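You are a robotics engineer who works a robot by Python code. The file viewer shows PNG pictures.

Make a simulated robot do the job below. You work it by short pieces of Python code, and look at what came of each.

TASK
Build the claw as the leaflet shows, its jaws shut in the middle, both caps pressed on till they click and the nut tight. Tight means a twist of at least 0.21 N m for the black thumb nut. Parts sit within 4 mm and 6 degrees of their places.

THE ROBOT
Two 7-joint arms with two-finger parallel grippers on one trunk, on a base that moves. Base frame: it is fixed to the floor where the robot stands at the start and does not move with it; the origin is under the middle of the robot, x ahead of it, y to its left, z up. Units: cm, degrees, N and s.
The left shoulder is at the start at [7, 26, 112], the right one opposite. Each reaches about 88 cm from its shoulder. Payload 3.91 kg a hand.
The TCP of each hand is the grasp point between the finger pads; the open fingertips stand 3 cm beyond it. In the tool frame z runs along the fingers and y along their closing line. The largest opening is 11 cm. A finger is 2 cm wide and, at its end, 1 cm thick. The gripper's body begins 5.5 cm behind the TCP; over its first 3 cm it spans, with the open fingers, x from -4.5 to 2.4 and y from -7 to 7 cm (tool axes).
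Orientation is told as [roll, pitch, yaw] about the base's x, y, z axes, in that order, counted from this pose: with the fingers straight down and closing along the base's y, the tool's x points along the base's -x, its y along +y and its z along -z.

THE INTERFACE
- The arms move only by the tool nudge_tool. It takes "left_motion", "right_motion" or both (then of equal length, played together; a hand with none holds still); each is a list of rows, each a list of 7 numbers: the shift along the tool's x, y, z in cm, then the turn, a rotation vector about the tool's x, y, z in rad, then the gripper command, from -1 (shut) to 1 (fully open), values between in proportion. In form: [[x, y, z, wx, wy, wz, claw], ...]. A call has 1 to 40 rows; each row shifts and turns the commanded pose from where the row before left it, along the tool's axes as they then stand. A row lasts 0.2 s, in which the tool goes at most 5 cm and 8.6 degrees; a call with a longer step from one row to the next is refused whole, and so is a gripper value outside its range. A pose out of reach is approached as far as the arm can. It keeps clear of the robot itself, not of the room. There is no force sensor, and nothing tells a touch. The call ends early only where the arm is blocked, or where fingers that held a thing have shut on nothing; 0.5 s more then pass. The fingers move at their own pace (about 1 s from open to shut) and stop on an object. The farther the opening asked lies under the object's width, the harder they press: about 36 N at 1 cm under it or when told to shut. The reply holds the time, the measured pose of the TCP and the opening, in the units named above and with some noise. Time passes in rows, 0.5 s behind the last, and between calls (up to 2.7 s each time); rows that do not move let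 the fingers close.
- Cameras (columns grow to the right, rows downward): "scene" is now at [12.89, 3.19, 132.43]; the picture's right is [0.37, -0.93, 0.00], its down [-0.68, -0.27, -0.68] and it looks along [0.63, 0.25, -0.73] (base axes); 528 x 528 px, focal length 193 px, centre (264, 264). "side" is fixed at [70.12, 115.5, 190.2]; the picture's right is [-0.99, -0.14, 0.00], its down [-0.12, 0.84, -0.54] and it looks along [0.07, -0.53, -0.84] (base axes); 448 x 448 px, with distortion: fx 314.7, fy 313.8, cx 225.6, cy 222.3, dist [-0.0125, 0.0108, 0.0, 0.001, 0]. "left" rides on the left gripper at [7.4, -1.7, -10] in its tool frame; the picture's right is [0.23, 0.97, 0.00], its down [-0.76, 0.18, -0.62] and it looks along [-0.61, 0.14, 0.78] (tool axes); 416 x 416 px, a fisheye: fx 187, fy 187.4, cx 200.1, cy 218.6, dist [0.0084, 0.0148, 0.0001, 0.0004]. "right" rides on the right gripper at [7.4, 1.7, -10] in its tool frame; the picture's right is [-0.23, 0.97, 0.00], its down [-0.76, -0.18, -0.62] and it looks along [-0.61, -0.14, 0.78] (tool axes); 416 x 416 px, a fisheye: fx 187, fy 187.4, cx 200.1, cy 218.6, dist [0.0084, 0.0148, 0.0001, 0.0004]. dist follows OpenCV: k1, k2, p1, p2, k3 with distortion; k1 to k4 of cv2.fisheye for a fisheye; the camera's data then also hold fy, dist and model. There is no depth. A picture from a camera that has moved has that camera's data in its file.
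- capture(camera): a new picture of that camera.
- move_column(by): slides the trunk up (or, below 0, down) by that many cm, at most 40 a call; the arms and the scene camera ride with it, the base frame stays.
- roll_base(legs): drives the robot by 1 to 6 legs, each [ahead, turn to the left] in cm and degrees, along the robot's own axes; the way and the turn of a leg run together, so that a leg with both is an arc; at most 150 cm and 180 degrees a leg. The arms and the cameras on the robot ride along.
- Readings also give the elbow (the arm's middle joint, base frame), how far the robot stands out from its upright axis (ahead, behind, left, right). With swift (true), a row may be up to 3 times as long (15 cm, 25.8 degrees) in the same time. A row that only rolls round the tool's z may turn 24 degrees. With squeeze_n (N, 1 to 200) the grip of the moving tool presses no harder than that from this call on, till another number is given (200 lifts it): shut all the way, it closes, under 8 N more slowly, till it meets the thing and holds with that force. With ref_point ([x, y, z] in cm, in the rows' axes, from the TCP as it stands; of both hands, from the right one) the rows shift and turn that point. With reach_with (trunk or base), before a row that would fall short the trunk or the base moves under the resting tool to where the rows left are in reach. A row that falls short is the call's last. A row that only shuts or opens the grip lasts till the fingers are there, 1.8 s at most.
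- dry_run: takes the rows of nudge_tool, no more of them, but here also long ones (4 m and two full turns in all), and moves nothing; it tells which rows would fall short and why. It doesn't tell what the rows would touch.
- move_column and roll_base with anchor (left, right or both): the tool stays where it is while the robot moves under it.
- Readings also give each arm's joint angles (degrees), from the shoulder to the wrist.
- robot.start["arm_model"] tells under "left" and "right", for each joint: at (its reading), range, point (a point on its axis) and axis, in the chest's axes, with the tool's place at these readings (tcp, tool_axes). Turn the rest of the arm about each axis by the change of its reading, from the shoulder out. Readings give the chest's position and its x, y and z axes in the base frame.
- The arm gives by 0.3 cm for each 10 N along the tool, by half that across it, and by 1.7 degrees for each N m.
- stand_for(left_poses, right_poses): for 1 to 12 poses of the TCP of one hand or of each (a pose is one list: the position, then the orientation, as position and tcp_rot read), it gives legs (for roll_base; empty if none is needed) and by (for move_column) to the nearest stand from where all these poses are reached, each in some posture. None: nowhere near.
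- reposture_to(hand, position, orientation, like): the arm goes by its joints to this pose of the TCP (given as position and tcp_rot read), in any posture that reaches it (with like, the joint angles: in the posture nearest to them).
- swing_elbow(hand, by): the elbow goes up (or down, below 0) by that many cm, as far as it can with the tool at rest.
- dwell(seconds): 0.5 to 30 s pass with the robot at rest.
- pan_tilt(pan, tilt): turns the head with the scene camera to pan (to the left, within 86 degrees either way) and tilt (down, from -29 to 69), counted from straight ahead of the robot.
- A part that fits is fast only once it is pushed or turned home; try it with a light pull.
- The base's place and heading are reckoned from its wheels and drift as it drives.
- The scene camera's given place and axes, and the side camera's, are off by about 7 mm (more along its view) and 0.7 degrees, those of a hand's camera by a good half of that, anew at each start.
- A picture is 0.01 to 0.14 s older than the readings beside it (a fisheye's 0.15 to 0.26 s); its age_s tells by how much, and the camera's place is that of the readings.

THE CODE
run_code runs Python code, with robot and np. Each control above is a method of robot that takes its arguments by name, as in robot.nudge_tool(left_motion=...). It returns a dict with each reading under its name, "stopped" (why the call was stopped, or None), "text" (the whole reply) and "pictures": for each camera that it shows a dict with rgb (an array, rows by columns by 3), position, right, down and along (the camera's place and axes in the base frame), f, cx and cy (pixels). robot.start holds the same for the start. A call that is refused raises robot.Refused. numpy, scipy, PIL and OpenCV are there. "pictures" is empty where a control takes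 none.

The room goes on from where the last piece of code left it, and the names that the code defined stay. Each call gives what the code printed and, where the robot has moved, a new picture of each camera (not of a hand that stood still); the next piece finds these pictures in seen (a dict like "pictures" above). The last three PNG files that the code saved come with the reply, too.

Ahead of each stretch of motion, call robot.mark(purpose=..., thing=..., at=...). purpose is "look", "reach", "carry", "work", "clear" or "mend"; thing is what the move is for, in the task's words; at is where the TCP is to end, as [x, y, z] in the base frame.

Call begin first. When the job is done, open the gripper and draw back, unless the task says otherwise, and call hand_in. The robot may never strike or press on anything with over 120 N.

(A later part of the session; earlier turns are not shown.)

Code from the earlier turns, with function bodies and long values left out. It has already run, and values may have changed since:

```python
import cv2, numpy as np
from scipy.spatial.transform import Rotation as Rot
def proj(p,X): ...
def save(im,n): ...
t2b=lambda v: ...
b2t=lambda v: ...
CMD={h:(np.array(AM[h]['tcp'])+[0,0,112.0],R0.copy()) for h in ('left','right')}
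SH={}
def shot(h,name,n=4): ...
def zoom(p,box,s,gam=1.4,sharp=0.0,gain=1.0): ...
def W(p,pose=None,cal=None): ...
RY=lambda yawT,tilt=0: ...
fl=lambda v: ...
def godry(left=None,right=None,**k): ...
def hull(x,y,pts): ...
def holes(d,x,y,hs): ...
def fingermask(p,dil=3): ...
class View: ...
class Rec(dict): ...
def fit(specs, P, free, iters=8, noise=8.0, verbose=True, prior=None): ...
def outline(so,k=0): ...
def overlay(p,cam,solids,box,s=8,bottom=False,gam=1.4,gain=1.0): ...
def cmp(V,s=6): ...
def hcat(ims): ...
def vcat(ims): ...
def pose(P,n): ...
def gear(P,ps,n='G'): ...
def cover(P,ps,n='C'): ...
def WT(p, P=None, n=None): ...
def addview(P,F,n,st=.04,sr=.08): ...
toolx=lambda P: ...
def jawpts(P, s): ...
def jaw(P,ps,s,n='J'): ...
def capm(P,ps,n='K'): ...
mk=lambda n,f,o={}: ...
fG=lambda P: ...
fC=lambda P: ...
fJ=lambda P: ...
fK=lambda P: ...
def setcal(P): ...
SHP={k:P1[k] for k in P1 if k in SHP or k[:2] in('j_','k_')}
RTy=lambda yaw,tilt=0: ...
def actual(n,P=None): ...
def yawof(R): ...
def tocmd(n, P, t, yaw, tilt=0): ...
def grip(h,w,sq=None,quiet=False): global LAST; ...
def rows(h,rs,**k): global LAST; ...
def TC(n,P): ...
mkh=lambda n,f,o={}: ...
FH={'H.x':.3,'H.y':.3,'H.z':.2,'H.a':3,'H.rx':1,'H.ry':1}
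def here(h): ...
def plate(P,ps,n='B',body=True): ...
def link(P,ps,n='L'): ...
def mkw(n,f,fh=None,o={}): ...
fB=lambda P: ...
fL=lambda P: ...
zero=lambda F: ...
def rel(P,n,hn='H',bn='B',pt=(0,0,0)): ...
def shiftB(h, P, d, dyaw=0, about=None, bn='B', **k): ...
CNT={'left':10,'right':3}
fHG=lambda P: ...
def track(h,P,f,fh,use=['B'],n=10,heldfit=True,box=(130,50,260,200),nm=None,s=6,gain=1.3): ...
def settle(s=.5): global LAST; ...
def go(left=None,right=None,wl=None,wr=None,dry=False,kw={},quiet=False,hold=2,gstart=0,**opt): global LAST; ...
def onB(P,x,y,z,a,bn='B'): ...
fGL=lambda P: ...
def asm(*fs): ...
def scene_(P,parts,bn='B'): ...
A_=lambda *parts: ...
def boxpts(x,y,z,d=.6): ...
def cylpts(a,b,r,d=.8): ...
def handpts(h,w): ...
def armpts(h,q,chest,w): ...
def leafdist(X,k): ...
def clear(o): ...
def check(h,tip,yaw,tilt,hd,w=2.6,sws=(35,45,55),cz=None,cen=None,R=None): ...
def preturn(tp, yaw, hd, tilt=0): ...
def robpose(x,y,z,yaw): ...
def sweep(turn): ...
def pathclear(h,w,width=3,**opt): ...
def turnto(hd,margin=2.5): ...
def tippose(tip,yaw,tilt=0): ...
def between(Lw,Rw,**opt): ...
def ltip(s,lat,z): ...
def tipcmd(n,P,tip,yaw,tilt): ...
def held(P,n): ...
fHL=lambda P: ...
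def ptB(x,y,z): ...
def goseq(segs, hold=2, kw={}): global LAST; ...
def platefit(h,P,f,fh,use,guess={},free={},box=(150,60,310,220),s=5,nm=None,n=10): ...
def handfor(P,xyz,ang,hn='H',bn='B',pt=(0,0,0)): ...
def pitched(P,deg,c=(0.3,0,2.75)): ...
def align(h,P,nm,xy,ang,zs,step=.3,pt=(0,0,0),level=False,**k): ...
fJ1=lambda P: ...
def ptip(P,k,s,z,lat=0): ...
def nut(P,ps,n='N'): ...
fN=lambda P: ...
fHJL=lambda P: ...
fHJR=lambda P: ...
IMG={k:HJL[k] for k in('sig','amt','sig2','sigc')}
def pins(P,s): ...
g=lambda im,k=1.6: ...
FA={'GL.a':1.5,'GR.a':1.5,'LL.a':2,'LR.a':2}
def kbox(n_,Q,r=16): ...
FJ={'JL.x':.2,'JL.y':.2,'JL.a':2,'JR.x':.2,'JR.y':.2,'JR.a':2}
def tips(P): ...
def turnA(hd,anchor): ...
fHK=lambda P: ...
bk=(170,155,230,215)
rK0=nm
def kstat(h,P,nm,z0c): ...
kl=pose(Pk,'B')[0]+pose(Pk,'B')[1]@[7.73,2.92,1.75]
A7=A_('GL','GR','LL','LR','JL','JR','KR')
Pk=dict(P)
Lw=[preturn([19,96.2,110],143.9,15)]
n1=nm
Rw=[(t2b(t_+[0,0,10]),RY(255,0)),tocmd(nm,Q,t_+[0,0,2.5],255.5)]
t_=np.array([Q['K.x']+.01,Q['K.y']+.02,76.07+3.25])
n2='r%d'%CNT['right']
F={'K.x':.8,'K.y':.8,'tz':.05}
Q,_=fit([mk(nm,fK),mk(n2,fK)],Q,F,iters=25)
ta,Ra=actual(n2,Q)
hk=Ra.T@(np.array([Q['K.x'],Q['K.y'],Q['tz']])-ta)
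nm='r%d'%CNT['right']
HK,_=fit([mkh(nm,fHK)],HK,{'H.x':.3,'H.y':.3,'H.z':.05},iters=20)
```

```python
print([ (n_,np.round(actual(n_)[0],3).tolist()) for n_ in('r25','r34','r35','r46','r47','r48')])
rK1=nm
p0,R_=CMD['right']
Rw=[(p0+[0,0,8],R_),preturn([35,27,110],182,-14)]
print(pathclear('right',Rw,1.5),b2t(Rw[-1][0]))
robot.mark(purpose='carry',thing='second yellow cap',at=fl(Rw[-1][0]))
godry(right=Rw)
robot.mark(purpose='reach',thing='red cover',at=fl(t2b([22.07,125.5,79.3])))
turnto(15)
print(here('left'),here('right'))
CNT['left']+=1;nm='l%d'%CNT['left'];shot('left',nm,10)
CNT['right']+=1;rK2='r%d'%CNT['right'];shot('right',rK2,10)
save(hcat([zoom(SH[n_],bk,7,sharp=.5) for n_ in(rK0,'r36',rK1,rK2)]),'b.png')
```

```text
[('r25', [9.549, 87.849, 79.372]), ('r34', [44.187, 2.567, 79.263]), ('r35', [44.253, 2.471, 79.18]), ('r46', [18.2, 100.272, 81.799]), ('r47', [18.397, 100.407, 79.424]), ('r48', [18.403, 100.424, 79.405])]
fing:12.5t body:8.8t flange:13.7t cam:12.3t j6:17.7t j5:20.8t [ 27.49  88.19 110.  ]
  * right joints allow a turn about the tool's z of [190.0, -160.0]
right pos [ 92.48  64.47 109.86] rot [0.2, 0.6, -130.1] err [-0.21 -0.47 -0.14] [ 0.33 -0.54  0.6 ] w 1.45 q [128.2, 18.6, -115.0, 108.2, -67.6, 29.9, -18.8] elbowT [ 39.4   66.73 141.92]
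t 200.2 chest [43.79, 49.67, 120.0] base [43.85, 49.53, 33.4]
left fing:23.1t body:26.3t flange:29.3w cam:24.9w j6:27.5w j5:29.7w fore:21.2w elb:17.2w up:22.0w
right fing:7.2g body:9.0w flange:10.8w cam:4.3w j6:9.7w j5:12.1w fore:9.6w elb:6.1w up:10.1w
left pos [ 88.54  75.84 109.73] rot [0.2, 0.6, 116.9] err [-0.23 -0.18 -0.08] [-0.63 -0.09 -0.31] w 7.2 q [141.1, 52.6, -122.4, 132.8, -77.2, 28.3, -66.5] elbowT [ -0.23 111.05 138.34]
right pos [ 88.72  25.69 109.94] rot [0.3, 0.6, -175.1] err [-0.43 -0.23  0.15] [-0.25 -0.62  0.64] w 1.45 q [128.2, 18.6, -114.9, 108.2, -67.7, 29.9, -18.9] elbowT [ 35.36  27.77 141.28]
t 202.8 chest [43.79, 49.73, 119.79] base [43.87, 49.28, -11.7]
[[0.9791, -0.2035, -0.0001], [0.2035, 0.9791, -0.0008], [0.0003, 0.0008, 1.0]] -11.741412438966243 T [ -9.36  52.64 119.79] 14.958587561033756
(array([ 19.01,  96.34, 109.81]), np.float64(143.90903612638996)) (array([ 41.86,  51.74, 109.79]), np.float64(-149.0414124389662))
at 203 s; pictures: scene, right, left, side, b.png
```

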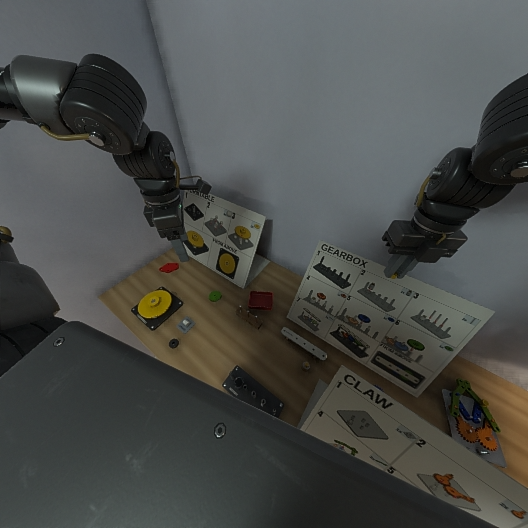

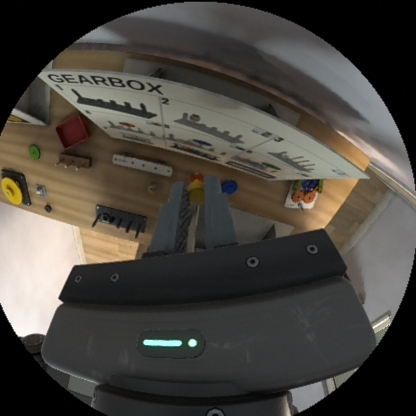

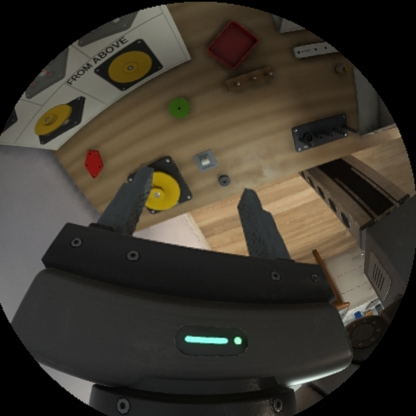

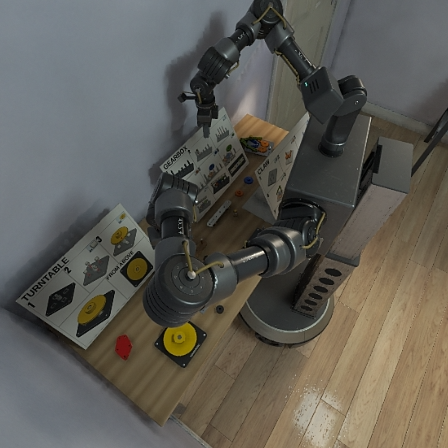

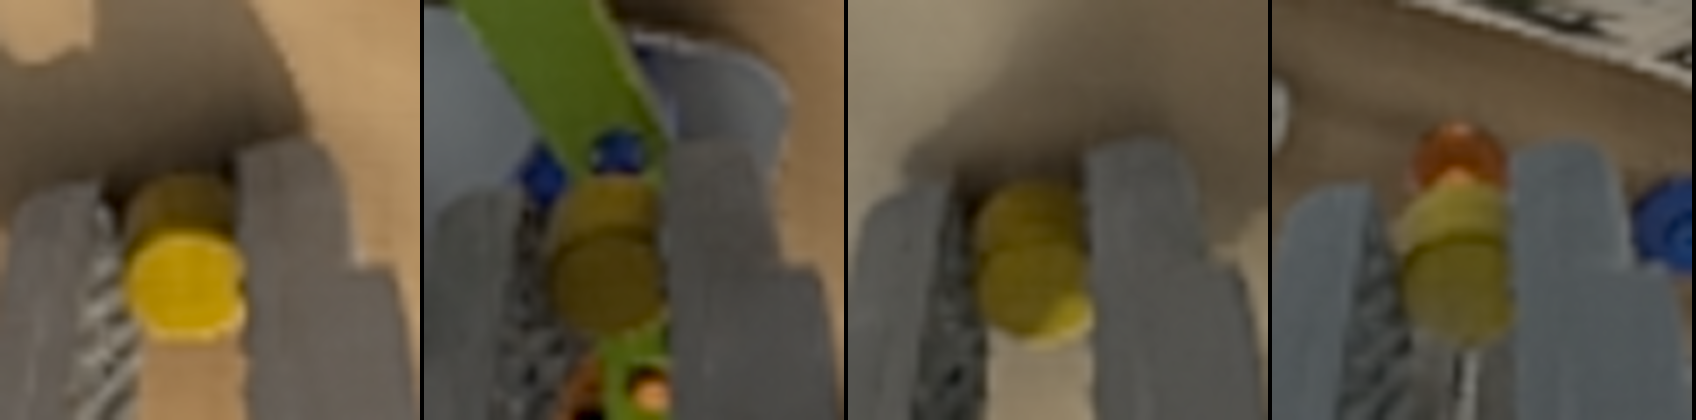

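```python
HKL={'H.x':-.17,'H.y':-.03,'H.z':3.38,'H.a':0,'H.rx':0,'H.ry':0}
Q={**IMG,**SHP,'C.x':22.07,'C.y':125.5,'C.a':-36.1,'tz':76.12};F={'C.x':1,'C.y':1,'C.a':2,'tz':.03};addview(Q,F,nm,.001,.1)
Q,_=fit([mk(nm,fC)],Q,F,iters=25);n1=nm
assert np.hypot(Q['C.x']-22.07,Q['C.y']-125.5)<1
t_=np.array([(Q['C.x']+22.07)/2,(Q['C.y']+125.5)/2,79.3])
Lw=[(t2b([20.5,121,100]),RY(143.9,0)),(t2b(t_+[0,0,10]),RY(143.9,0)),tocmd(nm,Q,t_+[0,0,2.8],143.9)]
pc=pathclear('left',Lw,7.2);print(pc)
assert min(float(x.split(':')[1][:-1]) for x in pc.split())>3
godry(Lw,rnd=6)
CNT['left']+=1;nm='l%d'%CNT['left'];shot('left',nm,10)
F={'C.x':1,'C.y':1,'C.a':2,'tz':.2};addview(Q,F,nm,.001,.1)
Q,_=fit([mk(nm,fC)],Q,F,iters=25)
bc=(140,110,270,240)
save(hcat([overlay(SH[nm],WT(nm,Q),fC(Q),bc,6,gain=1.4),zoom(SH[nm],bc,6,sharp=.5,gain=1.4)]),'b.png')
print(actual(nm,Q))
```

```text
it 3 last 0.2 rms [[2.8, 0.8, 0.3]]
  C.x=22.065(0.075)  C.y=125.416(0.073)  C.a=-36.126(0.538)  tz=76.116(0.030)  l38.x=0.000(0.001)  l38.y=0.000(0.001)  l38.z=0.000(0.001)  l38.rx=0.012(0.072)  l38.ry=-0.007(0.095)  l38.rz=-0.002(0.096)
fing:6.4w body:5.2w flange:7.8w cam:8.9t j6:6.0w j5:5.4w
  * left joints allow a turn about the tool's z of [50.0, -320.0]
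left pos [104.76 100.16  82.02] rot [0.2, 0.6, 116.9] err [-0.09 -0.73 -0.22] [-0.63 -0.1  -0.56] w 7.2 q [92.8, 59.7, -125.8, 65.4, -59.4, 15.1, -132.2] elbowT [  2.95 115.58 118.93]
t 206.4 chest [43.83, 49.67, 119.8] base [43.87, 49.28, -11.7]
it 10 last 0.2 rms [[3.1, 0.9, 0.5]]
  C.x=22.531(0.013)  C.y=125.382(0.011)  C.a=-36.327(0.144)  tz=76.167(0.023)  l39.x=0.000(0.001)  l39.y=0.000(0.001)  l39.z=0.000(0.001)  l39.rx=-0.019(0.090)  l39.ry=-0.005(0.097)  l39.rz=0.009(0.100)
(array([ 22.44, 125.12,  81.99]), array([[ 0.81, -0.59,  0.01],
       [-0.59, -0.81, -0.01],
       [ 0.01,  0.  , -1.  ]]))
at 206 s; pictures: scene, left, side, b.png
```

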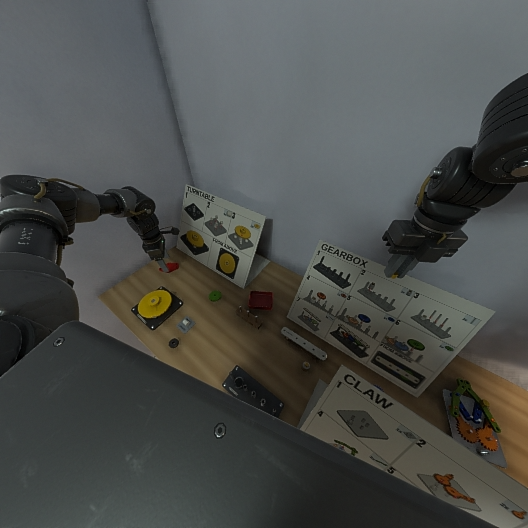

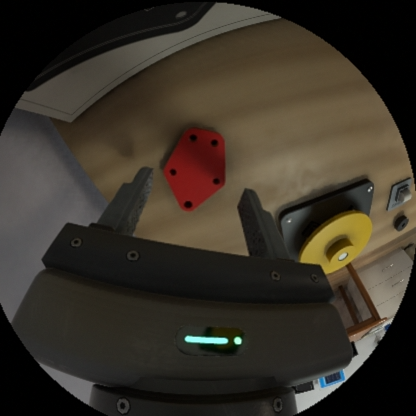

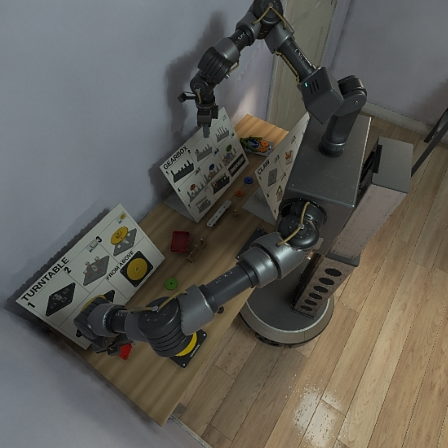

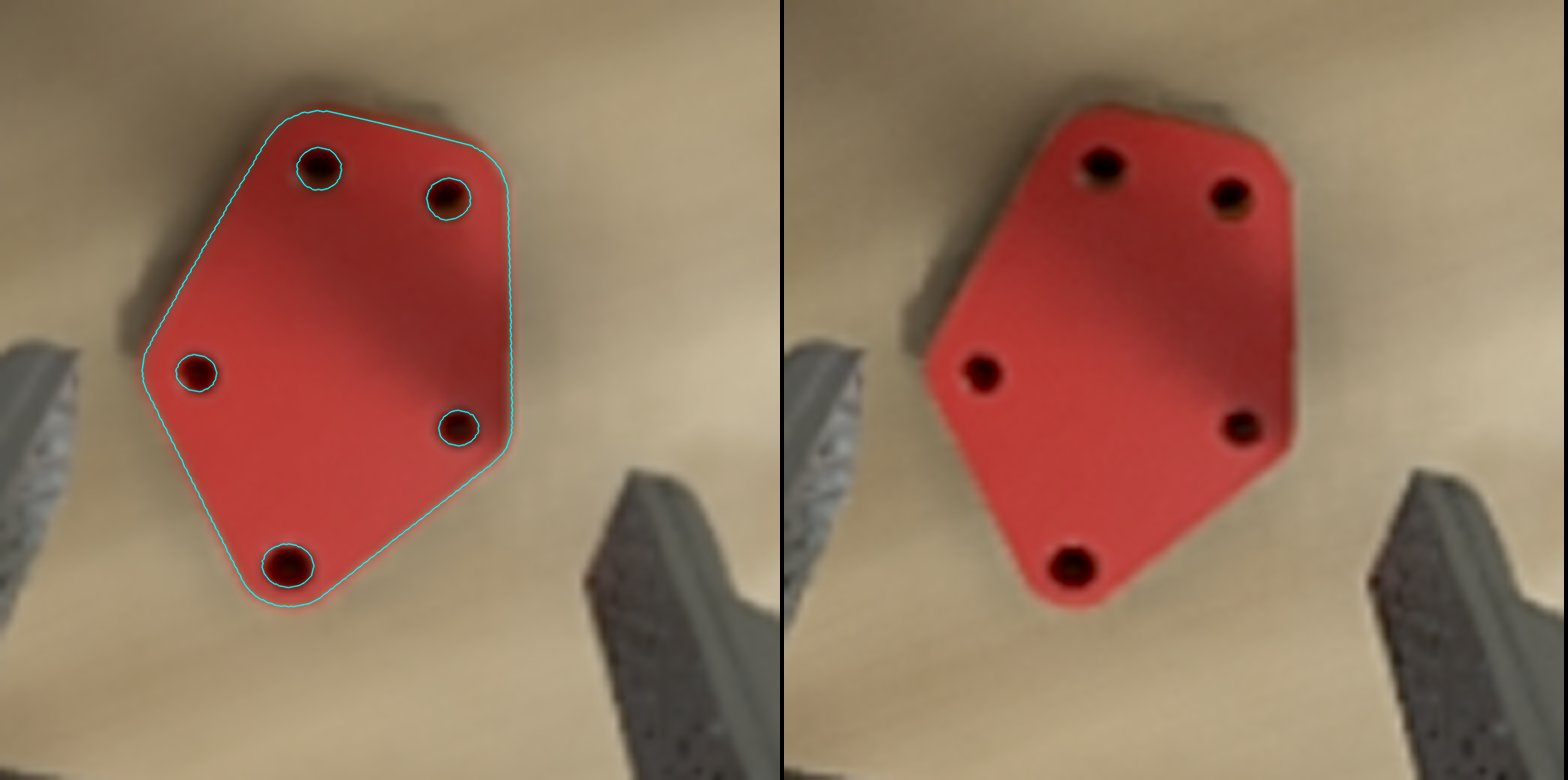

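```python
t_=np.array([Q['C.x'],Q['C.y'],Q['tz']+3.13]);y_=Q['C.a']+180
godry([tocmd(nm,Q,t_+[0,0,1.3],y_),tocmd(nm,Q,t_,y_)],step=1.2,rnd=.5,wl=6.6)
CNT['left']+=1;n2='l%d'%CNT['left'];shot('left',n2,10)
F={'C.x':1,'C.y':1,'C.a':2,'tz':.2};addview(Q,F,n2,.001,.1)
Q,_=fit([mk(n2,fC)],Q,F,iters=25)
ta,Ra=actual(n2,Q);hk=Ra.T@(np.array([Q['C.x'],Q['C.y'],Q['tz']])-ta);da=Q['C.a']-yawof(Ra);print('cover in tool',hk,da)
assert abs(hk[0])<.3 and abs(hk[1])<.3 and 3.03<hk[2]<3.3
rows('left',[[0,0,0,0,0,0,-1]]*2,squeeze_n=25)
CNT['left']+=1;nm='l%d'%CNT['left'];shot('left',nm,10)
fHC=lambda P:cover(P,held(P,'H'),'H')
HC={**Q,'H.x':hk[0],'H.y':0,'H.z':hk[2],'H.a':180,'H.rx':0,'H.ry':0};addview(HC,{},nm,.1,.1)
HC,_=fit([mkh(nm,fHC)],HC,FH,iters=20);lC0=nm
bc=(130,115,270,255)
save(hcat([overlay(SH[nm],TC(nm,HC),fHC(HC),bc,6,gain=1.4),zoom(SH[nm],bc,6,sharp=.5,gain=1.4)]),'b.png')
print('level:',Rot.from_matrix(actual(nm)[1]@held(HC,'H')[1]).as_euler('xyz',degrees=True))
```

```text
* left joints allow a turn about the tool's z of [50.0, -330.0]
left pos [104.98 100.36  79.32] rot [0.2, 0.4, 117.2] err [-0.07 -0.72 -0.23] [-0.45 -0.01 -0.28] w 6.6 q [88.3, 57.9, -125.6, 61.6, -55.8, 16.4, -132.2] elbowT [  4.49 114.88 117.69]
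t 207.7 chest [43.84, 49.68, 119.8] base [43.87, 49.28, -11.7]
it 4 last 0.1 rms [[3.0, 1.0, 0.5]]
  C.x=22.487(0.008)  C.y=125.377(0.006)  C.a=-36.210(0.130)  tz=76.064(0.016)  l40.x=0.000(0.001)  l40.y=0.000(0.001)  l40.z=0.000(0.001)  l40.rx=-0.029(0.094)  l40.ry=-0.016(0.094)  l40.rz=0.007(0.099)
cover in tool [-0.1   0.    3.16] -180.09124815334857
  * left joints allow a turn about the tool's z of [50.0, -330.0]
left pos [105.01 100.38  79.3 ] rot [0.3, 0.6, 117.2] err [-0.04 -0.7  -0.25] [-0.67 -0.01 -0.28] w 5.66 q [88.2, 57.7, -125.6, 61.2, -55.9, 16.7, -132.4] elbowT [  4.09 114.87 117.67]
t 209.0 chest [43.83, 49.67, 119.8] base [43.87, 49.28, -11.7]
it 3 last 0.2 rms [[2.8, 1.0, 0.4]]
  H.x=-0.142(0.015)  H.y=-0.008(0.007)  H.z=3.202(0.026)  H.a=179.762(0.093)  H.rx=0.343(0.357)  H.ry=0.811(0.264)
level: [ -0.01   0.2  -36.36]
at 209 s; pictures: scene, left, side, b.png
```

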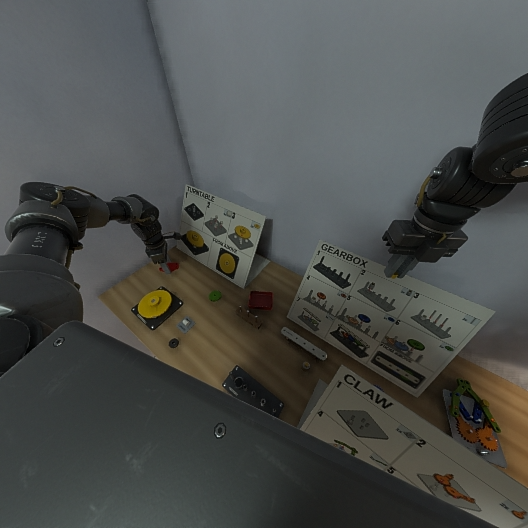

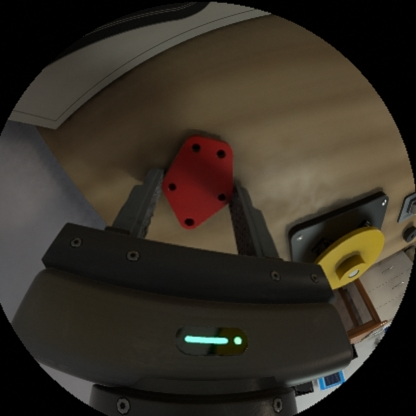

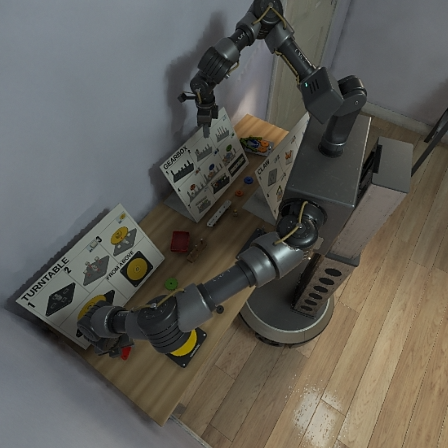

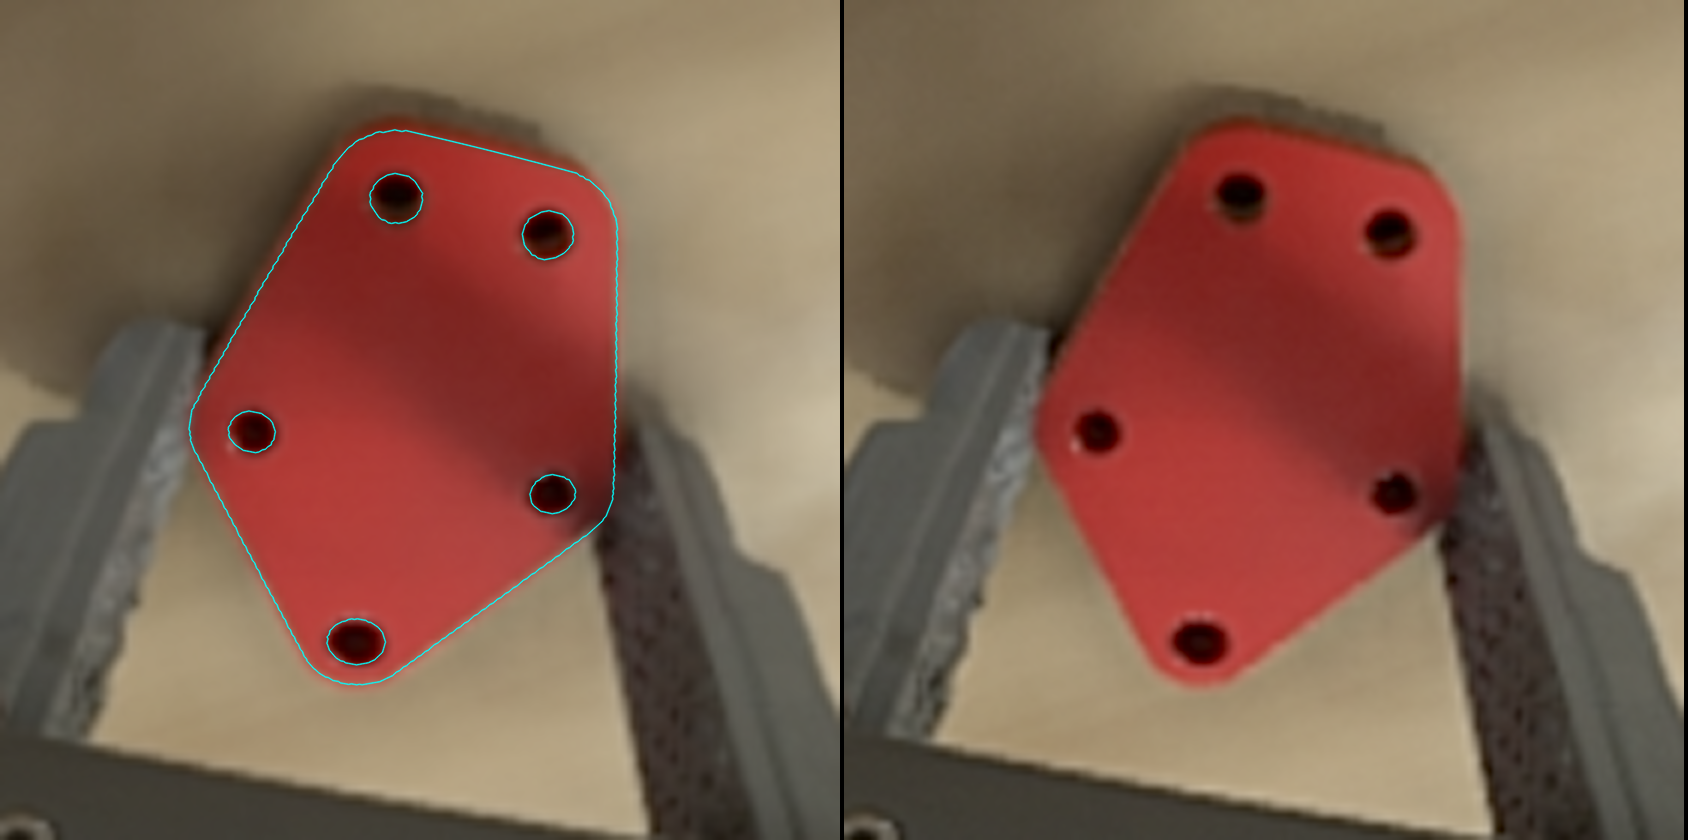

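```python
HC_={k:HC[k] for k in FH};HC_.update({'H.x':-.13,'H.z':3.19,'H.ry':.65})
p0,R_=CMD['left'];pt_,yl=here('left')
Lw=[(p0+[0,0,6],R_),(t2b(pt_+[-2,-8,22]),RY(yl+25,0)),preturn([31,30,110],196.3,-45)]
pc=pathclear('left',Lw,5.7);print(pc,b2t(Lw[-1][0]),between(Lw,[CMD['right']]))
assert min(float(x.split(':')[1][:-1]) for x in pc.split())>3
robot.mark(purpose='carry',thing='red cover',at=fl(Lw[-1][0]))
godry(Lw,rnd=6)
robot.mark(purpose='carry',thing='second yellow cap',at=fl(t2b(kl+[0,0,3])))
turnto(-15)
print(here('left'),here('right'))
Pk={**Pk,**HKL,'JR.z':0}
P,nm=platefit('right',Pk,A7,fHK,['B','G','L','J','K'],box=(215,70,315,170),s=7)
```

```text
fing:6.8w body:5.0w flange:7.6w cam:7.4t j6:5.8w j5:5.2w [ 30.42  76.2  110.  ] 15.763779365595358
  * left joints allow a turn about the tool's z of [240.0, -100.0]
left pos [ 89.51  52.71 110.11] rot [0.2, -0.6, -131.0] err [-0.41 -0.2   0.11] [-0.59  0.24 -0.6 ] w 5.66 q [126.6, 19.0, -106.5, 116.6, -70.0, 29.0, 68.6] elbowT [ 17.31  96.34 141.36]
t 214.5 chest [43.8, 49.55, 120.05] base [43.87, 49.28, -11.7]
left fing:10.4g body:13.4w flange:15.8w cam:12.6w j6:14.1w j5:16.4w fore:14.2w elb:10.9w up:15.5w
right fing:7.3g body:9.3w flange:10.8w cam:4.3w j6:9.9w j5:12.2w fore:13.7w elb:13.0w up:16.9c
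left pos [ 84.84  29.11 110.1 ] rot [0.2, -0.6, -161.3] err [-0.49 -0.05  0.1 ] [-0.38  0.5  -0.52] w 5.66 q [126.5, 19.0, -106.4, 116.7, -70.0, 29.0, 68.7] elbowT [ 35.79  76.9  141.35]
right pos [ 70.47   6.23 109.92] rot [0.3, 0.5, 154.5] err [-0.54 -0.04  0.13] [-0.49 -0.32  0.63] w 1.45 q [128.1, 18.6, -114.9, 108.2, -67.7, 29.9, -18.9] elbowT [ 16.81   8.78 141.59]
t 216.6 chest [43.85, 49.59, 120.05] base [43.79, 49.74, -42.3]
[[0.7422, -0.6702, -0.0002], [0.6702, 0.7422, -0.0008], [0.0007, 0.0005, 1.0]] -42.08175568441431 T [ -9.24  52.54 120.05] -15.381755684414312
(array([ 37.  ,  52.92, 110.  ]), np.float64(-134.08175568441425)) (array([ 34.49,  26.04, 109.79]), np.float64(-179.4278010106894))
it 11 last 0.2 rms [[5.0, 0.9, 1.1]]
  B.x=34.227(0.024)  B.y=16.516(0.023)  B.a=16.883(0.126)  B.z=76.786(0.051)  r50.x=0.000(0.001)  r50.y=0.000(0.001)  r50.z=0.000(0.001)  r50.rx=0.021(0.039)  r50.ry=0.017(0.039)  r50.rz=0.034(0.088)
r50 rel [2.447, 8.995, 29.781] [0.267, 0.559, 164.314]
at 217 s; pictures: scene, right, left, side, a.png
```

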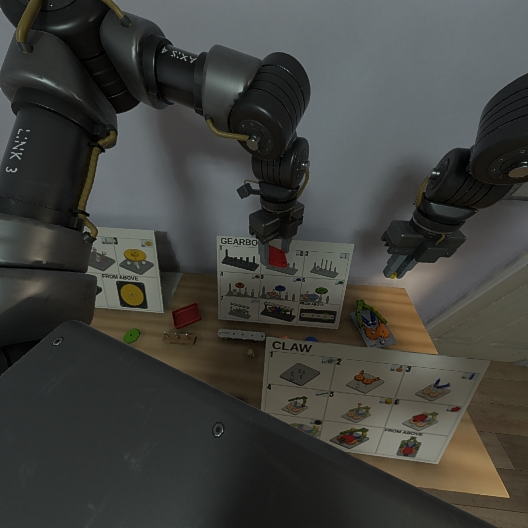

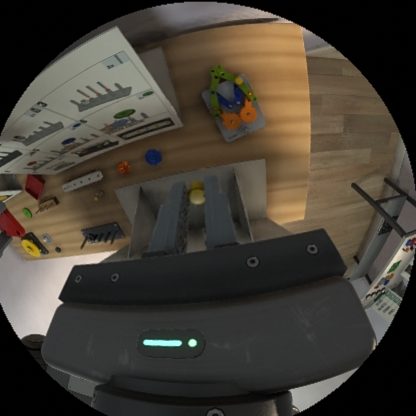

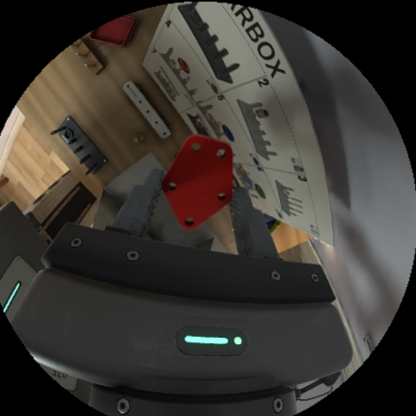

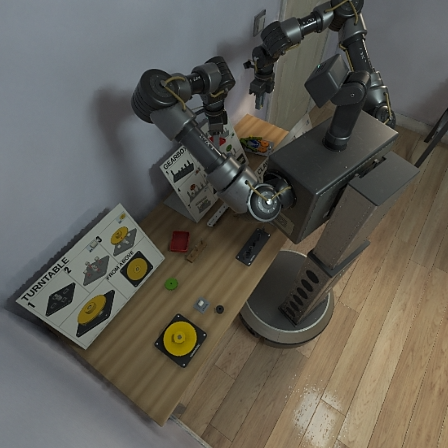

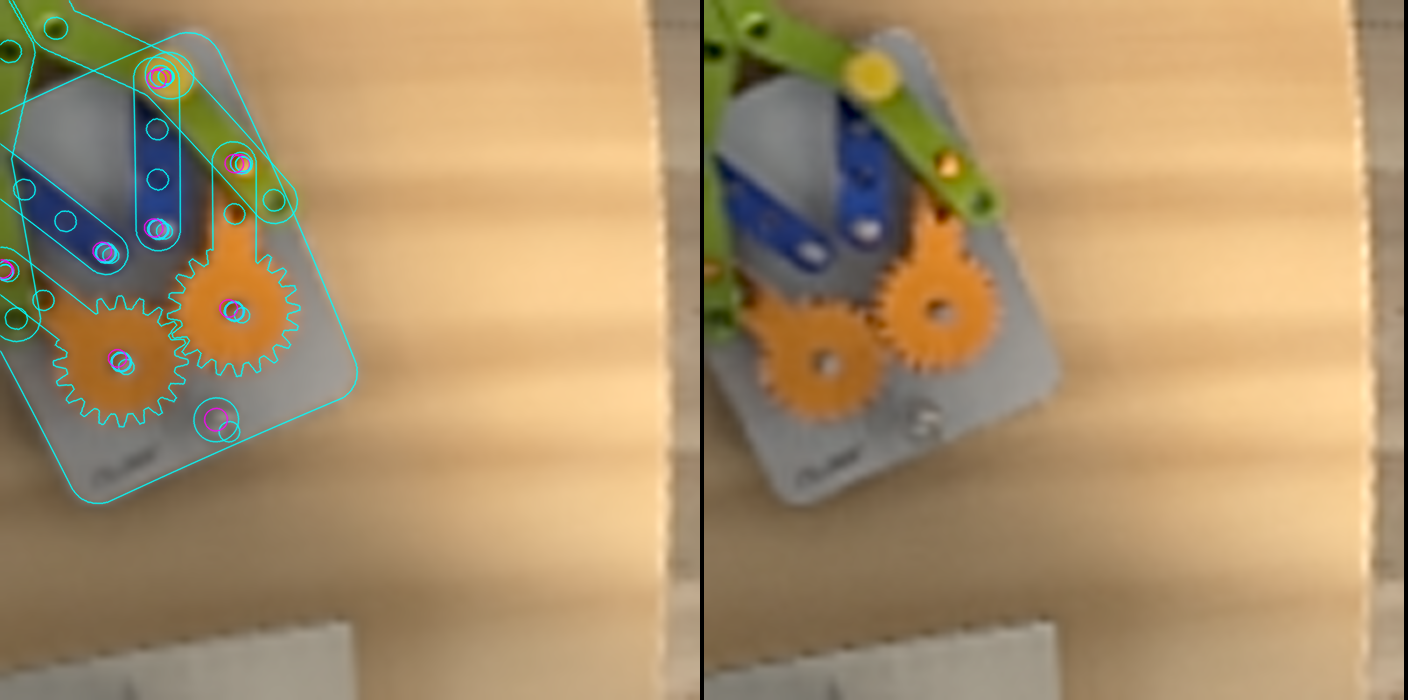

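```python
Pk.update({'B.x':34.2,'B.y':16.42,'B.a':16.6,'B.z':76.85})
t_,y_=handfor(Pk,[7.73,2.89,3.6],183-Pk['B.a']);print(t_,y_)
Rw=[(t2b([38.5,19.5,106]),RY(182,0)),(t2b(t_+[0,-1.5,10]),RY(182.5,0)),tocmd(nm,P,t_,y_)]
pc=pathclear('right',Rw,1.5);print(pc)
assert min(float(x.split(':')[1][:-1]) for x in pc.split())>1.8
godry(right=Rw,kw=dict(squeeze_n=200))
bl=(150,100,290,240)
P,nm=platefit('right',Pk,A7,fHK,['B','G','L','J','K'],free={**FA,**FJ},box=bl,s=6)
print(tips(P),pins(P,1))
```

```text
[40.95 21.38 83.83] 183.0
fing:5.1g body:1.7g flange:4.6g cam:4.8w j6:4.2g j5:6.4g
Traceback (most recent call last):
  File "code127", line 6, in <module>
    assert min(float(x.split(':')[1][:-1]) for x in pc.split())>1.8
           ^^^^^^^^^^^^^^^^^^^^^^^^^^^^^^^^^^^^^^^^^^^^^^^^^^^^^^^^
AssertionError
at 217 s; pictures: none, as the robot has not moved
```

```python
ims=[]
for n_ in('r50','r44','l36'):
    im=zoom(SH[n_],(0,0,260,260),3,gain=1.3)
    for a0,a1 in(([34.2,29.1,76.1],[49,29.38,102.5]),([34.2,29.1,76.1],[49,29.38,76.1])):
        u=proj(W(SH[n_]),t2b(np.linspace(a0,a1,20)))
        for q in u: cv2.circle(im,(int(q[0]*3+1),int(q[1]*3+1)),2,(255,0,0),-1)
    ims.append(im)
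save(hcat(ims),'a.png')
for y in(175,178,180,183): print(y,pathclear('right',[(t2b([38.5,19.5,106]),RY(y,0)),(t2b(t_+[0,-1.5,10]),RY(y,0)),(t2b(t_),RY(y,0)),(t2b(t_-[0,0,2]),RY(y,0))],1.5))
```

```text
175 fing:5.2g body:1.9g flange:4.6g cam:5.4w j6:4.0g j5:5.9g
178 fing:5.2g body:2.0g flange:4.6g cam:5.3w j6:4.0g j5:5.9g
180 fing:5.3g body:2.0g flange:4.6g cam:5.2w j6:4.0g j5:5.9g
183 fing:5.3g body:1.9g flange:4.6g cam:5.2w j6:4.0g j5:5.9g
at 217 s; pictures: none, as the robot has not moved
```

```python
ims=[]
for n_ in('r50','r44','l36'):
    im=zoom(SH[n_],(0,0,260,260),2,gain=1.3)
    Z={};addview(Z,{},n_,.1,.1)
    for a0,a1 in(([34.2,29.1,76.1],[49,29.38,102.5]),([34.2,29.1,76.1],[49,29.38,76.1])):
        u=proj(WT(n_,Z),np.linspace(a0,a1,20))
        for q in u: cv2.circle(im,(int(q[0]*2+1),int(q[1]*2+1)),2,(255,0,0),-1)
    ims.append(im)
save(hcat(ims),'c.png')
```

```text
at 217 s; pictures: c.png
```

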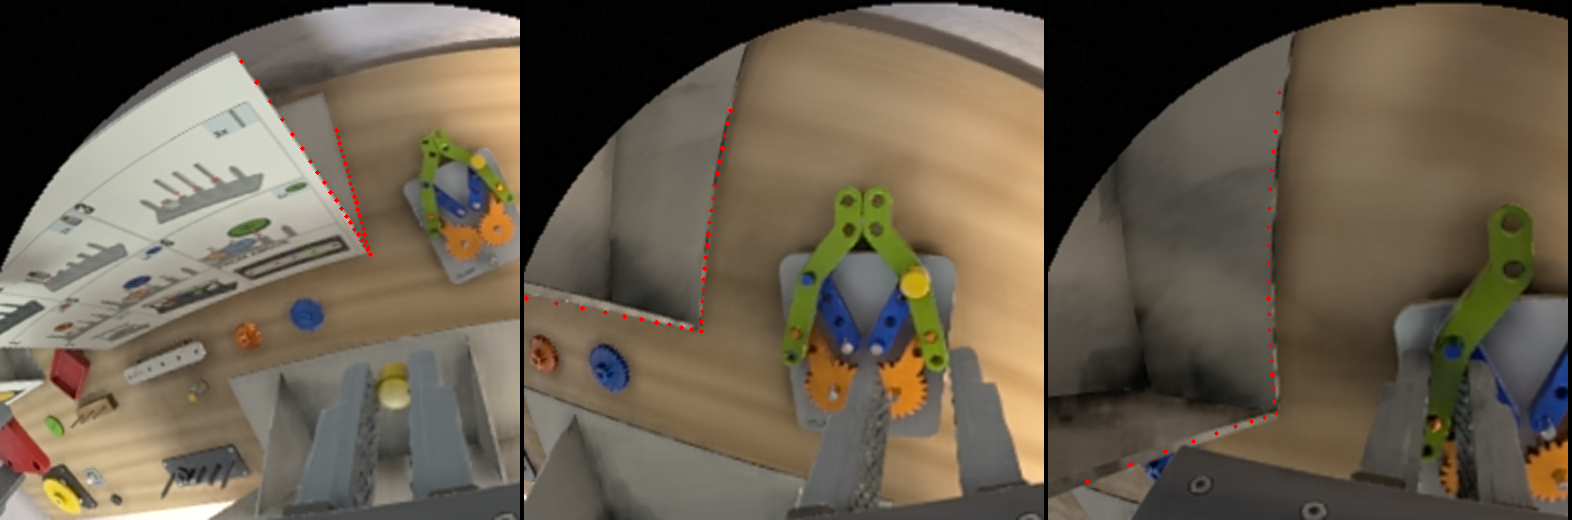

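```python
t_,y_=handfor(Pk,[7.73,2.89,3.6],180-Pk['B.a']);print(t_,y_)
Rw=[(t2b([38.5,19.5,106]),RY(180,0)),(t2b(t_+[0,-1.5,10]),RY(179.5,0)),tocmd(nm,P,t_+[-.15,-.1,0],y_)]
pc=pathclear('right',Rw,1.5);print(pc)
godry(right=Rw,kw=dict(squeeze_n=200))
bl=(150,100,290,240)
P,nm=platefit('right',Pk,A7,fHK,['B','G','L','J','K'],free={**FA,**FJ},box=bl,s=6)
print(tips(P),pins(P,1))
```

```text
[40.95 21.37 83.83] 180.0
fing:5.2g body:1.9g flange:4.7g cam:5.0w j6:4.3g j5:6.6g
  * right joints allow a turn about the tool's z of [220.0, -140.0]
right pos [74.65 -1.23 83.77] rot [0.1, 0.8, 153.6] err [-0.31 -0.41  0.1 ] [-0.45 -0.67  0.92] w 1.45 q [96.8, 14.8, -125.6, 84.7, -56.4, 8.9, -34.9] elbowT [ 24.27   8.94 122.42]
t 218.9 chest [43.74, 49.71, 119.81] base [43.79, 49.74, -42.3]
it 8 last 0.3 rms [[5.0, 0.9, 1.3]]
  B.x=34.182(0.011)  B.y=16.305(0.014)  B.a=17.038(0.117)  B.z=76.850(0.018)  GL.a=24.465(0.244)  GR.a=-24.814(0.116)  LL.a=24.051(1.052)  LR.a=-25.926(0.169)  JL.x=4.386(0.015)  JL.y=3.897(0.024)  JL.a=-17.675(0.219)  JR.x=4.298(0.011)  JR.y=-4.050(0.010)  JR.a=17.111(0.130)  r51.x=0.000(0.001)  r51.y=0.000(0.001)  r51.z=0.000(0.001)  r51.rx=0.089(0.072)  r51.ry=0.062(0.065)  r51.rz=0.058(0.087)
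r51 rel [7.971, 2.625, 3.474] [-0.023, 0.699, 163.235]
[[[ 7.79  2.81]
  [10.39  0.65]
  [11.97  0.66]]

 [[ 7.71 -3.  ]
  [10.34 -0.86]
  [11.91 -0.88]]] (array([4.36, 3.99]), array([7.77, 2.86]), np.float64(-18.364208141402784), np.float64(3.598633524247956))
at 219 s; pictures: scene, right, side, a.png
```

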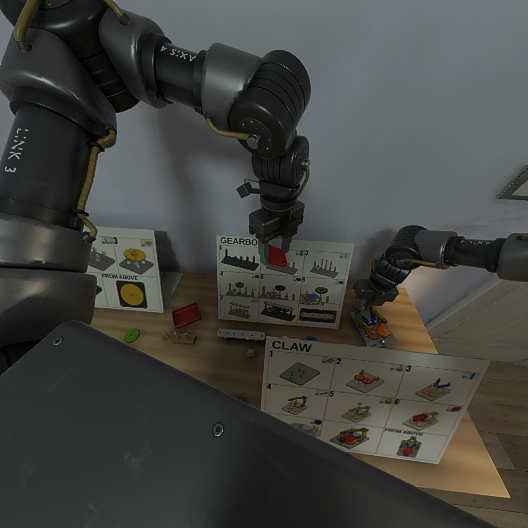

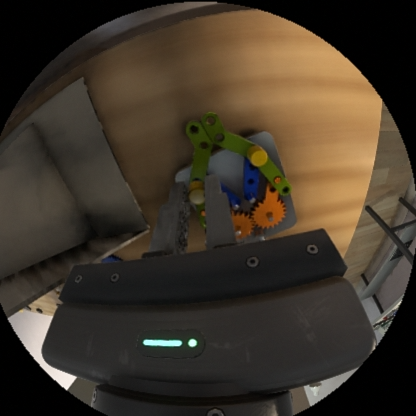

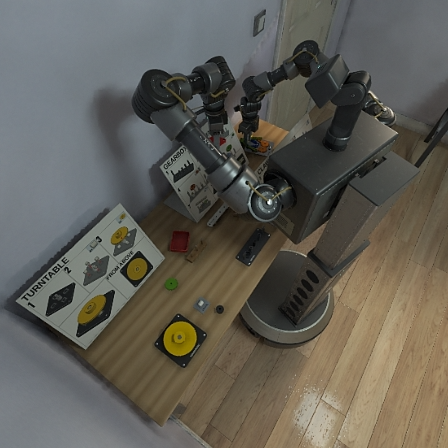

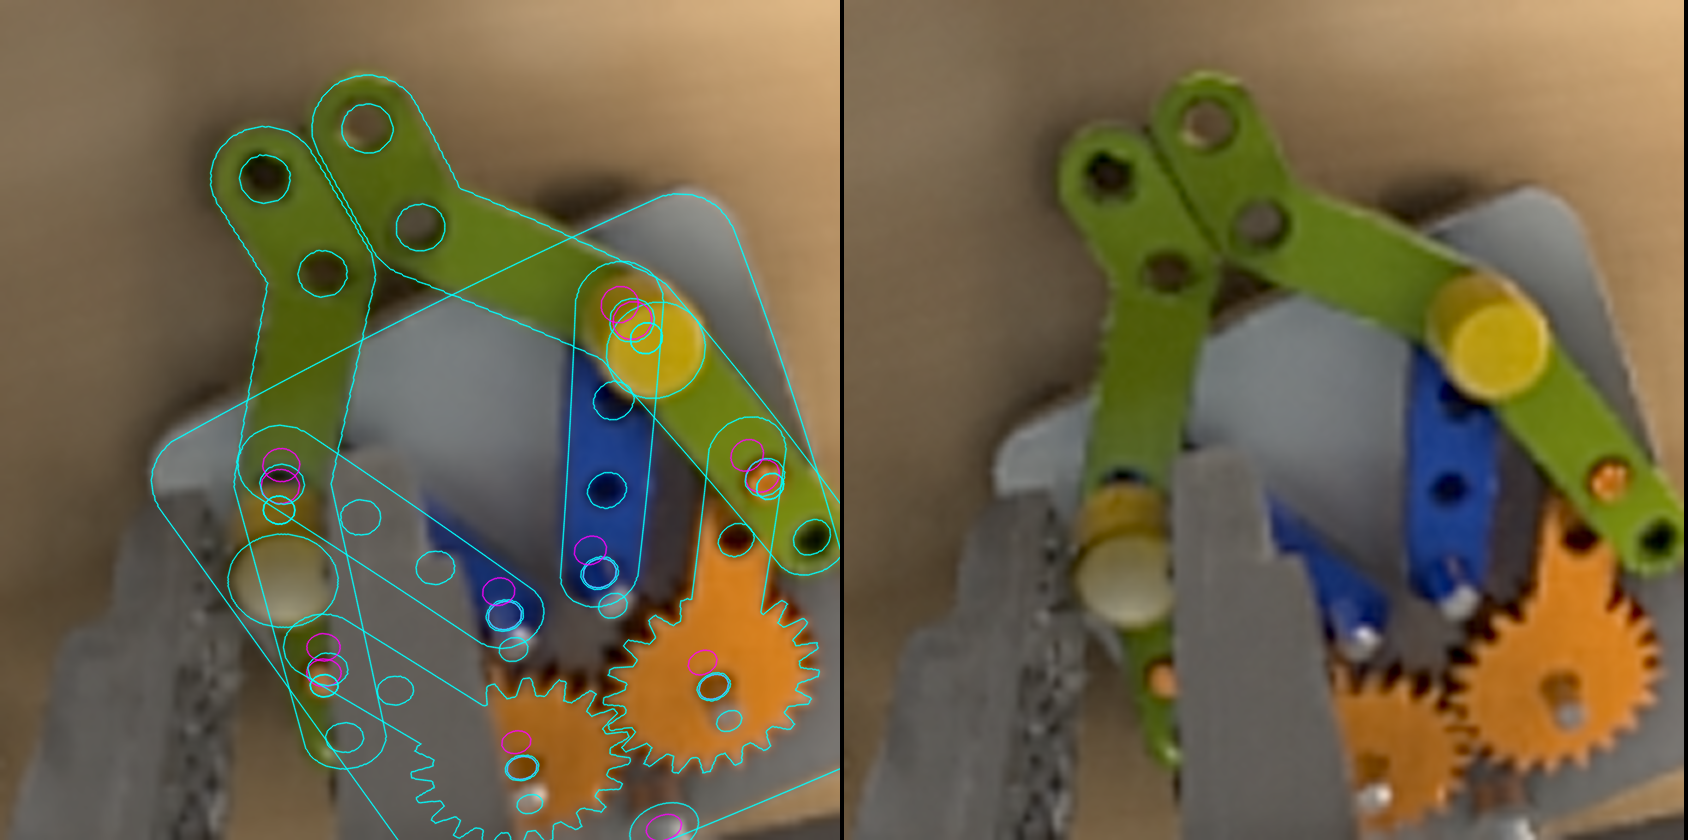

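```python
Pk=dict(P);kp=np.array([7.78,2.83])
r_,e_=rel(P,nm)
align('right',Pk,nm,kp,e_[2],[2.95,2.55],step=.4)
P,nm=track('right',Pk,A7,fHK,use=['B','G','L','J','K'],box=bl,s=6,heldfit=False)
Q=dict(P)
for n_ in('r49','r50','r51'):
    if n_+'.x' not in Q: addview(Q,{},n_,.1,.1)
for ns in(['r50'],['r51'],[nm]):
    Q2,_=fit([mkh(n_,fHK) for n_ in ns],Q,{'H.x':.3,'H.y':.3,'H.z':.01},iters=15)
```

```text
shift [[-0.191, 0.205, -0.524], [-0.191, 0.205, -0.924]] turn [0. 0. 0.]
  * right joints allow a turn about the tool's z of [220.0, -140.0]
right pos [74.44 -0.93 83.  ] rot [0.1, 0.6, 153.4] err [-0.37 -0.35  0.25] [-0.36 -0.49  0.72] w 1.45 q [95.9, 14.8, -125.8, 84.6, -56.0, 8.1, -34.8] elbowT [ 24.86   8.93 121.55]
t 220.1 chest [43.77, 49.7, 119.81] base [43.79, 49.74, -42.2]
it 5 last 0.3 rms [[5.2, 1.1, 1.5]]
  r52.x=-0.028(0.006)  r52.y=0.042(0.007)  r52.z=-0.034(0.013)  r52.rx=0.118(0.069)  r52.ry=-0.072(0.059)  r52.rz=0.127(0.027)
r52 rel [7.774, 2.847, 2.703] [-0.06, 0.703, 163.227]
actual-cmd [-0.05 -0.35  0.19]
it 6 last 0.3 rms [[8.9, 0.6, 1.5]]
  H.x=-0.210(0.014)  H.y=0.001(0.033)  H.z=3.381(0.010)
it 4 last 0.3 rms [[6.0, 0.7, 1.8]]
  H.x=-0.192(0.015)  H.y=0.082(0.038)  H.z=3.381(0.010)
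it 4 last 0.2 rms [[5.0, 0.5, 1.7]]
  H.x=-0.189(0.015)  H.y=0.068(0.042)  H.z=3.381(0.010)
at 220 s; pictures: scene, right, side, a.png
```

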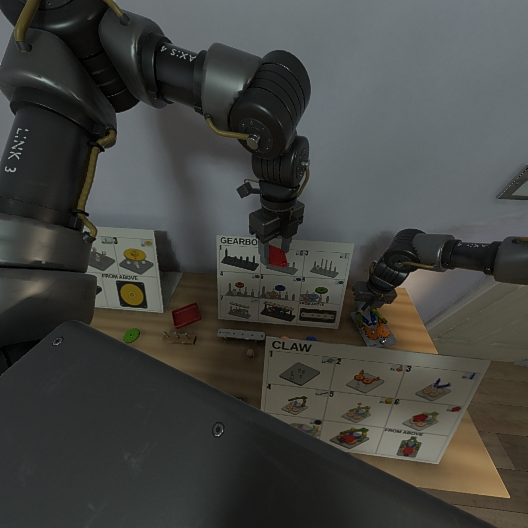

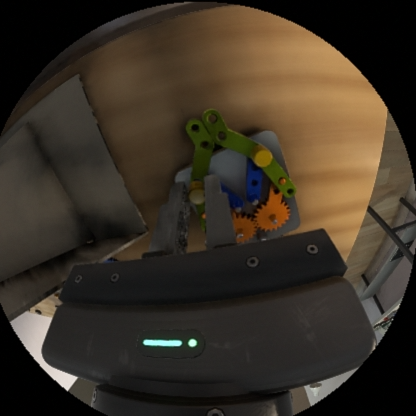

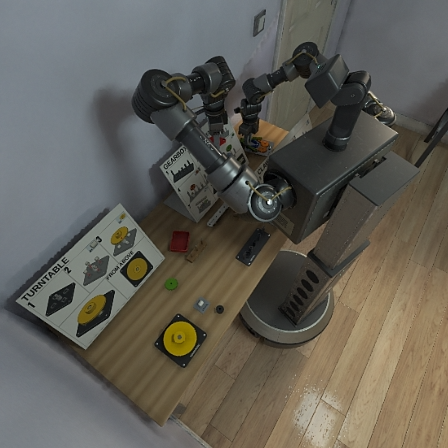

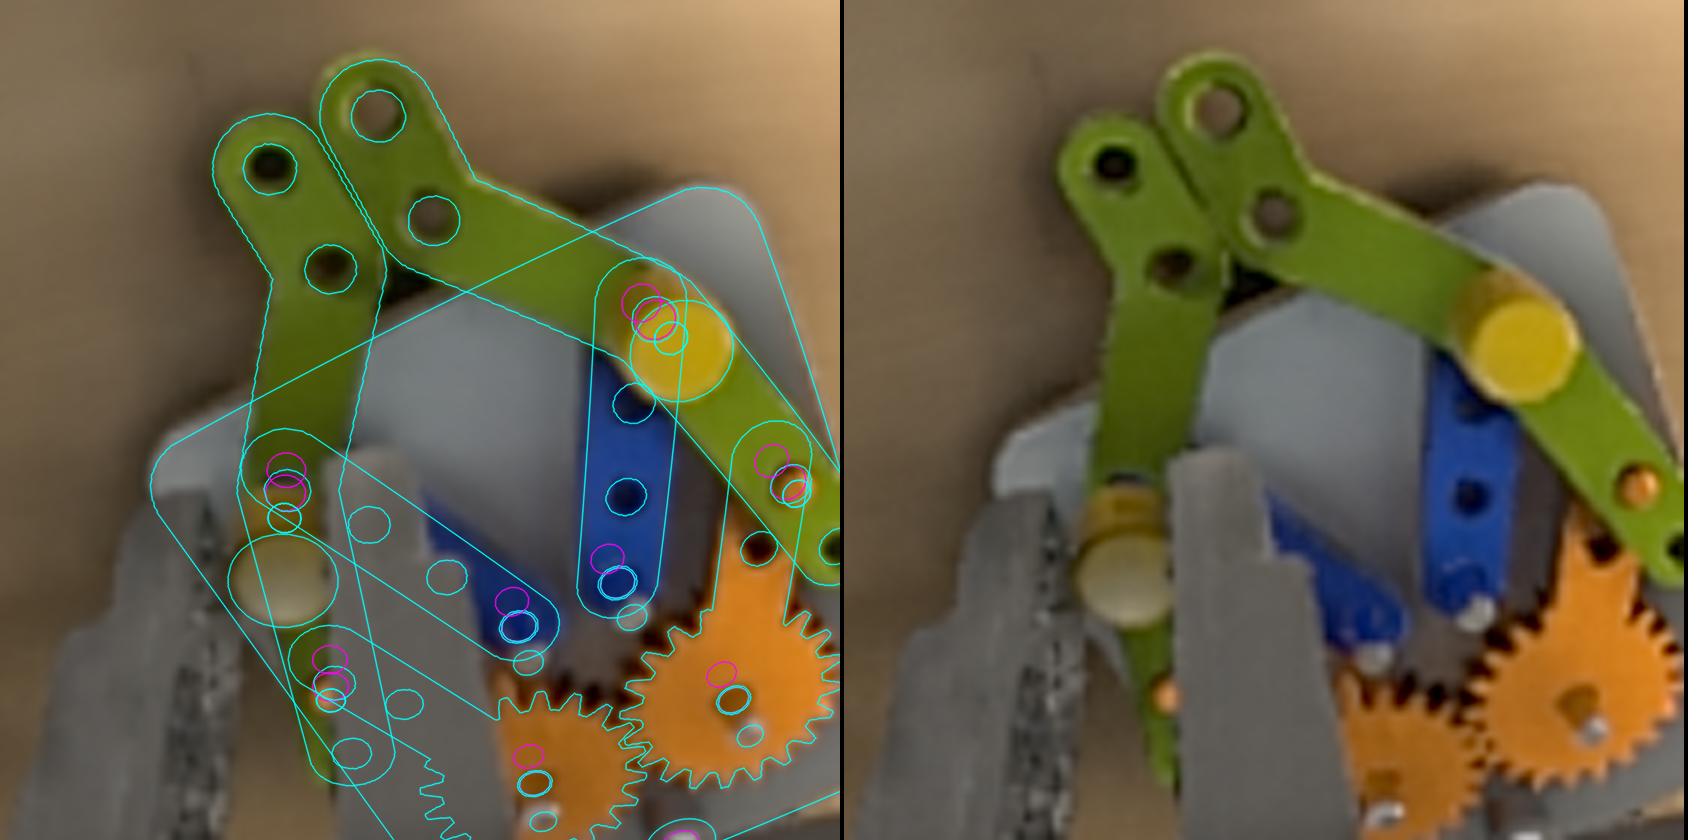

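```python
Pk.update({'H.x':-.185,'H.y':0});P.update({'H.x':-.185,'H.y':0})
z0c=CMD['right'][0][2]-rel(P,nm)[0][2]
robot.mark(purpose='work',thing='second yellow cap (press on)',at=fl(CMD['right'][0]-[0,0,1.15]))
shiftB('right',P,[[.02,.005,-.1],[.02,.005,-.85]],step=.26)
P,nm=track('right',Pk,A7,fHK,use=['B','G','L','J','K'],box=bl,s=6,heldfit=False)
kstat('right',P,nm,z0c)
```

```text
* right joints allow a turn about the tool's z of [220.0, -140.0]
right pos [74.47 -0.89 82.04] rot [0.1, 0.6, 153.4] err [-0.36 -0.31  0.14] [-0.36 -0.49  0.72] w 1.45 q [94.9, 14.5, -126.0, 83.8, -55.5, 7.7, -35.2] elbowT [ 24.82   9.09 121.02]
t 221.6 chest [43.76, 49.7, 119.81] base [43.79, 49.74, -42.2]
it 5 last 0.3 rms [[5.6, 1.1, 1.4]]
  r53.x=0.011(0.006)  r53.y=-0.005(0.006)  r53.z=0.105(0.013)  r53.rx=0.154(0.072)  r53.ry=-0.260(0.062)  r53.rz=0.272(0.030)
r53 rel [7.77, 2.857, 1.934] [-0.078, 0.846, 163.326]
actual-cmd [-0.06 -0.33  0.27]
asked z 1.85  is 1.934  force~3 N  xy [7.77 2.86] tilt [-0.08  0.85] cap in hand y,z 0.030 3.387
at 222 s; pictures: scene, right, side, a.png
```

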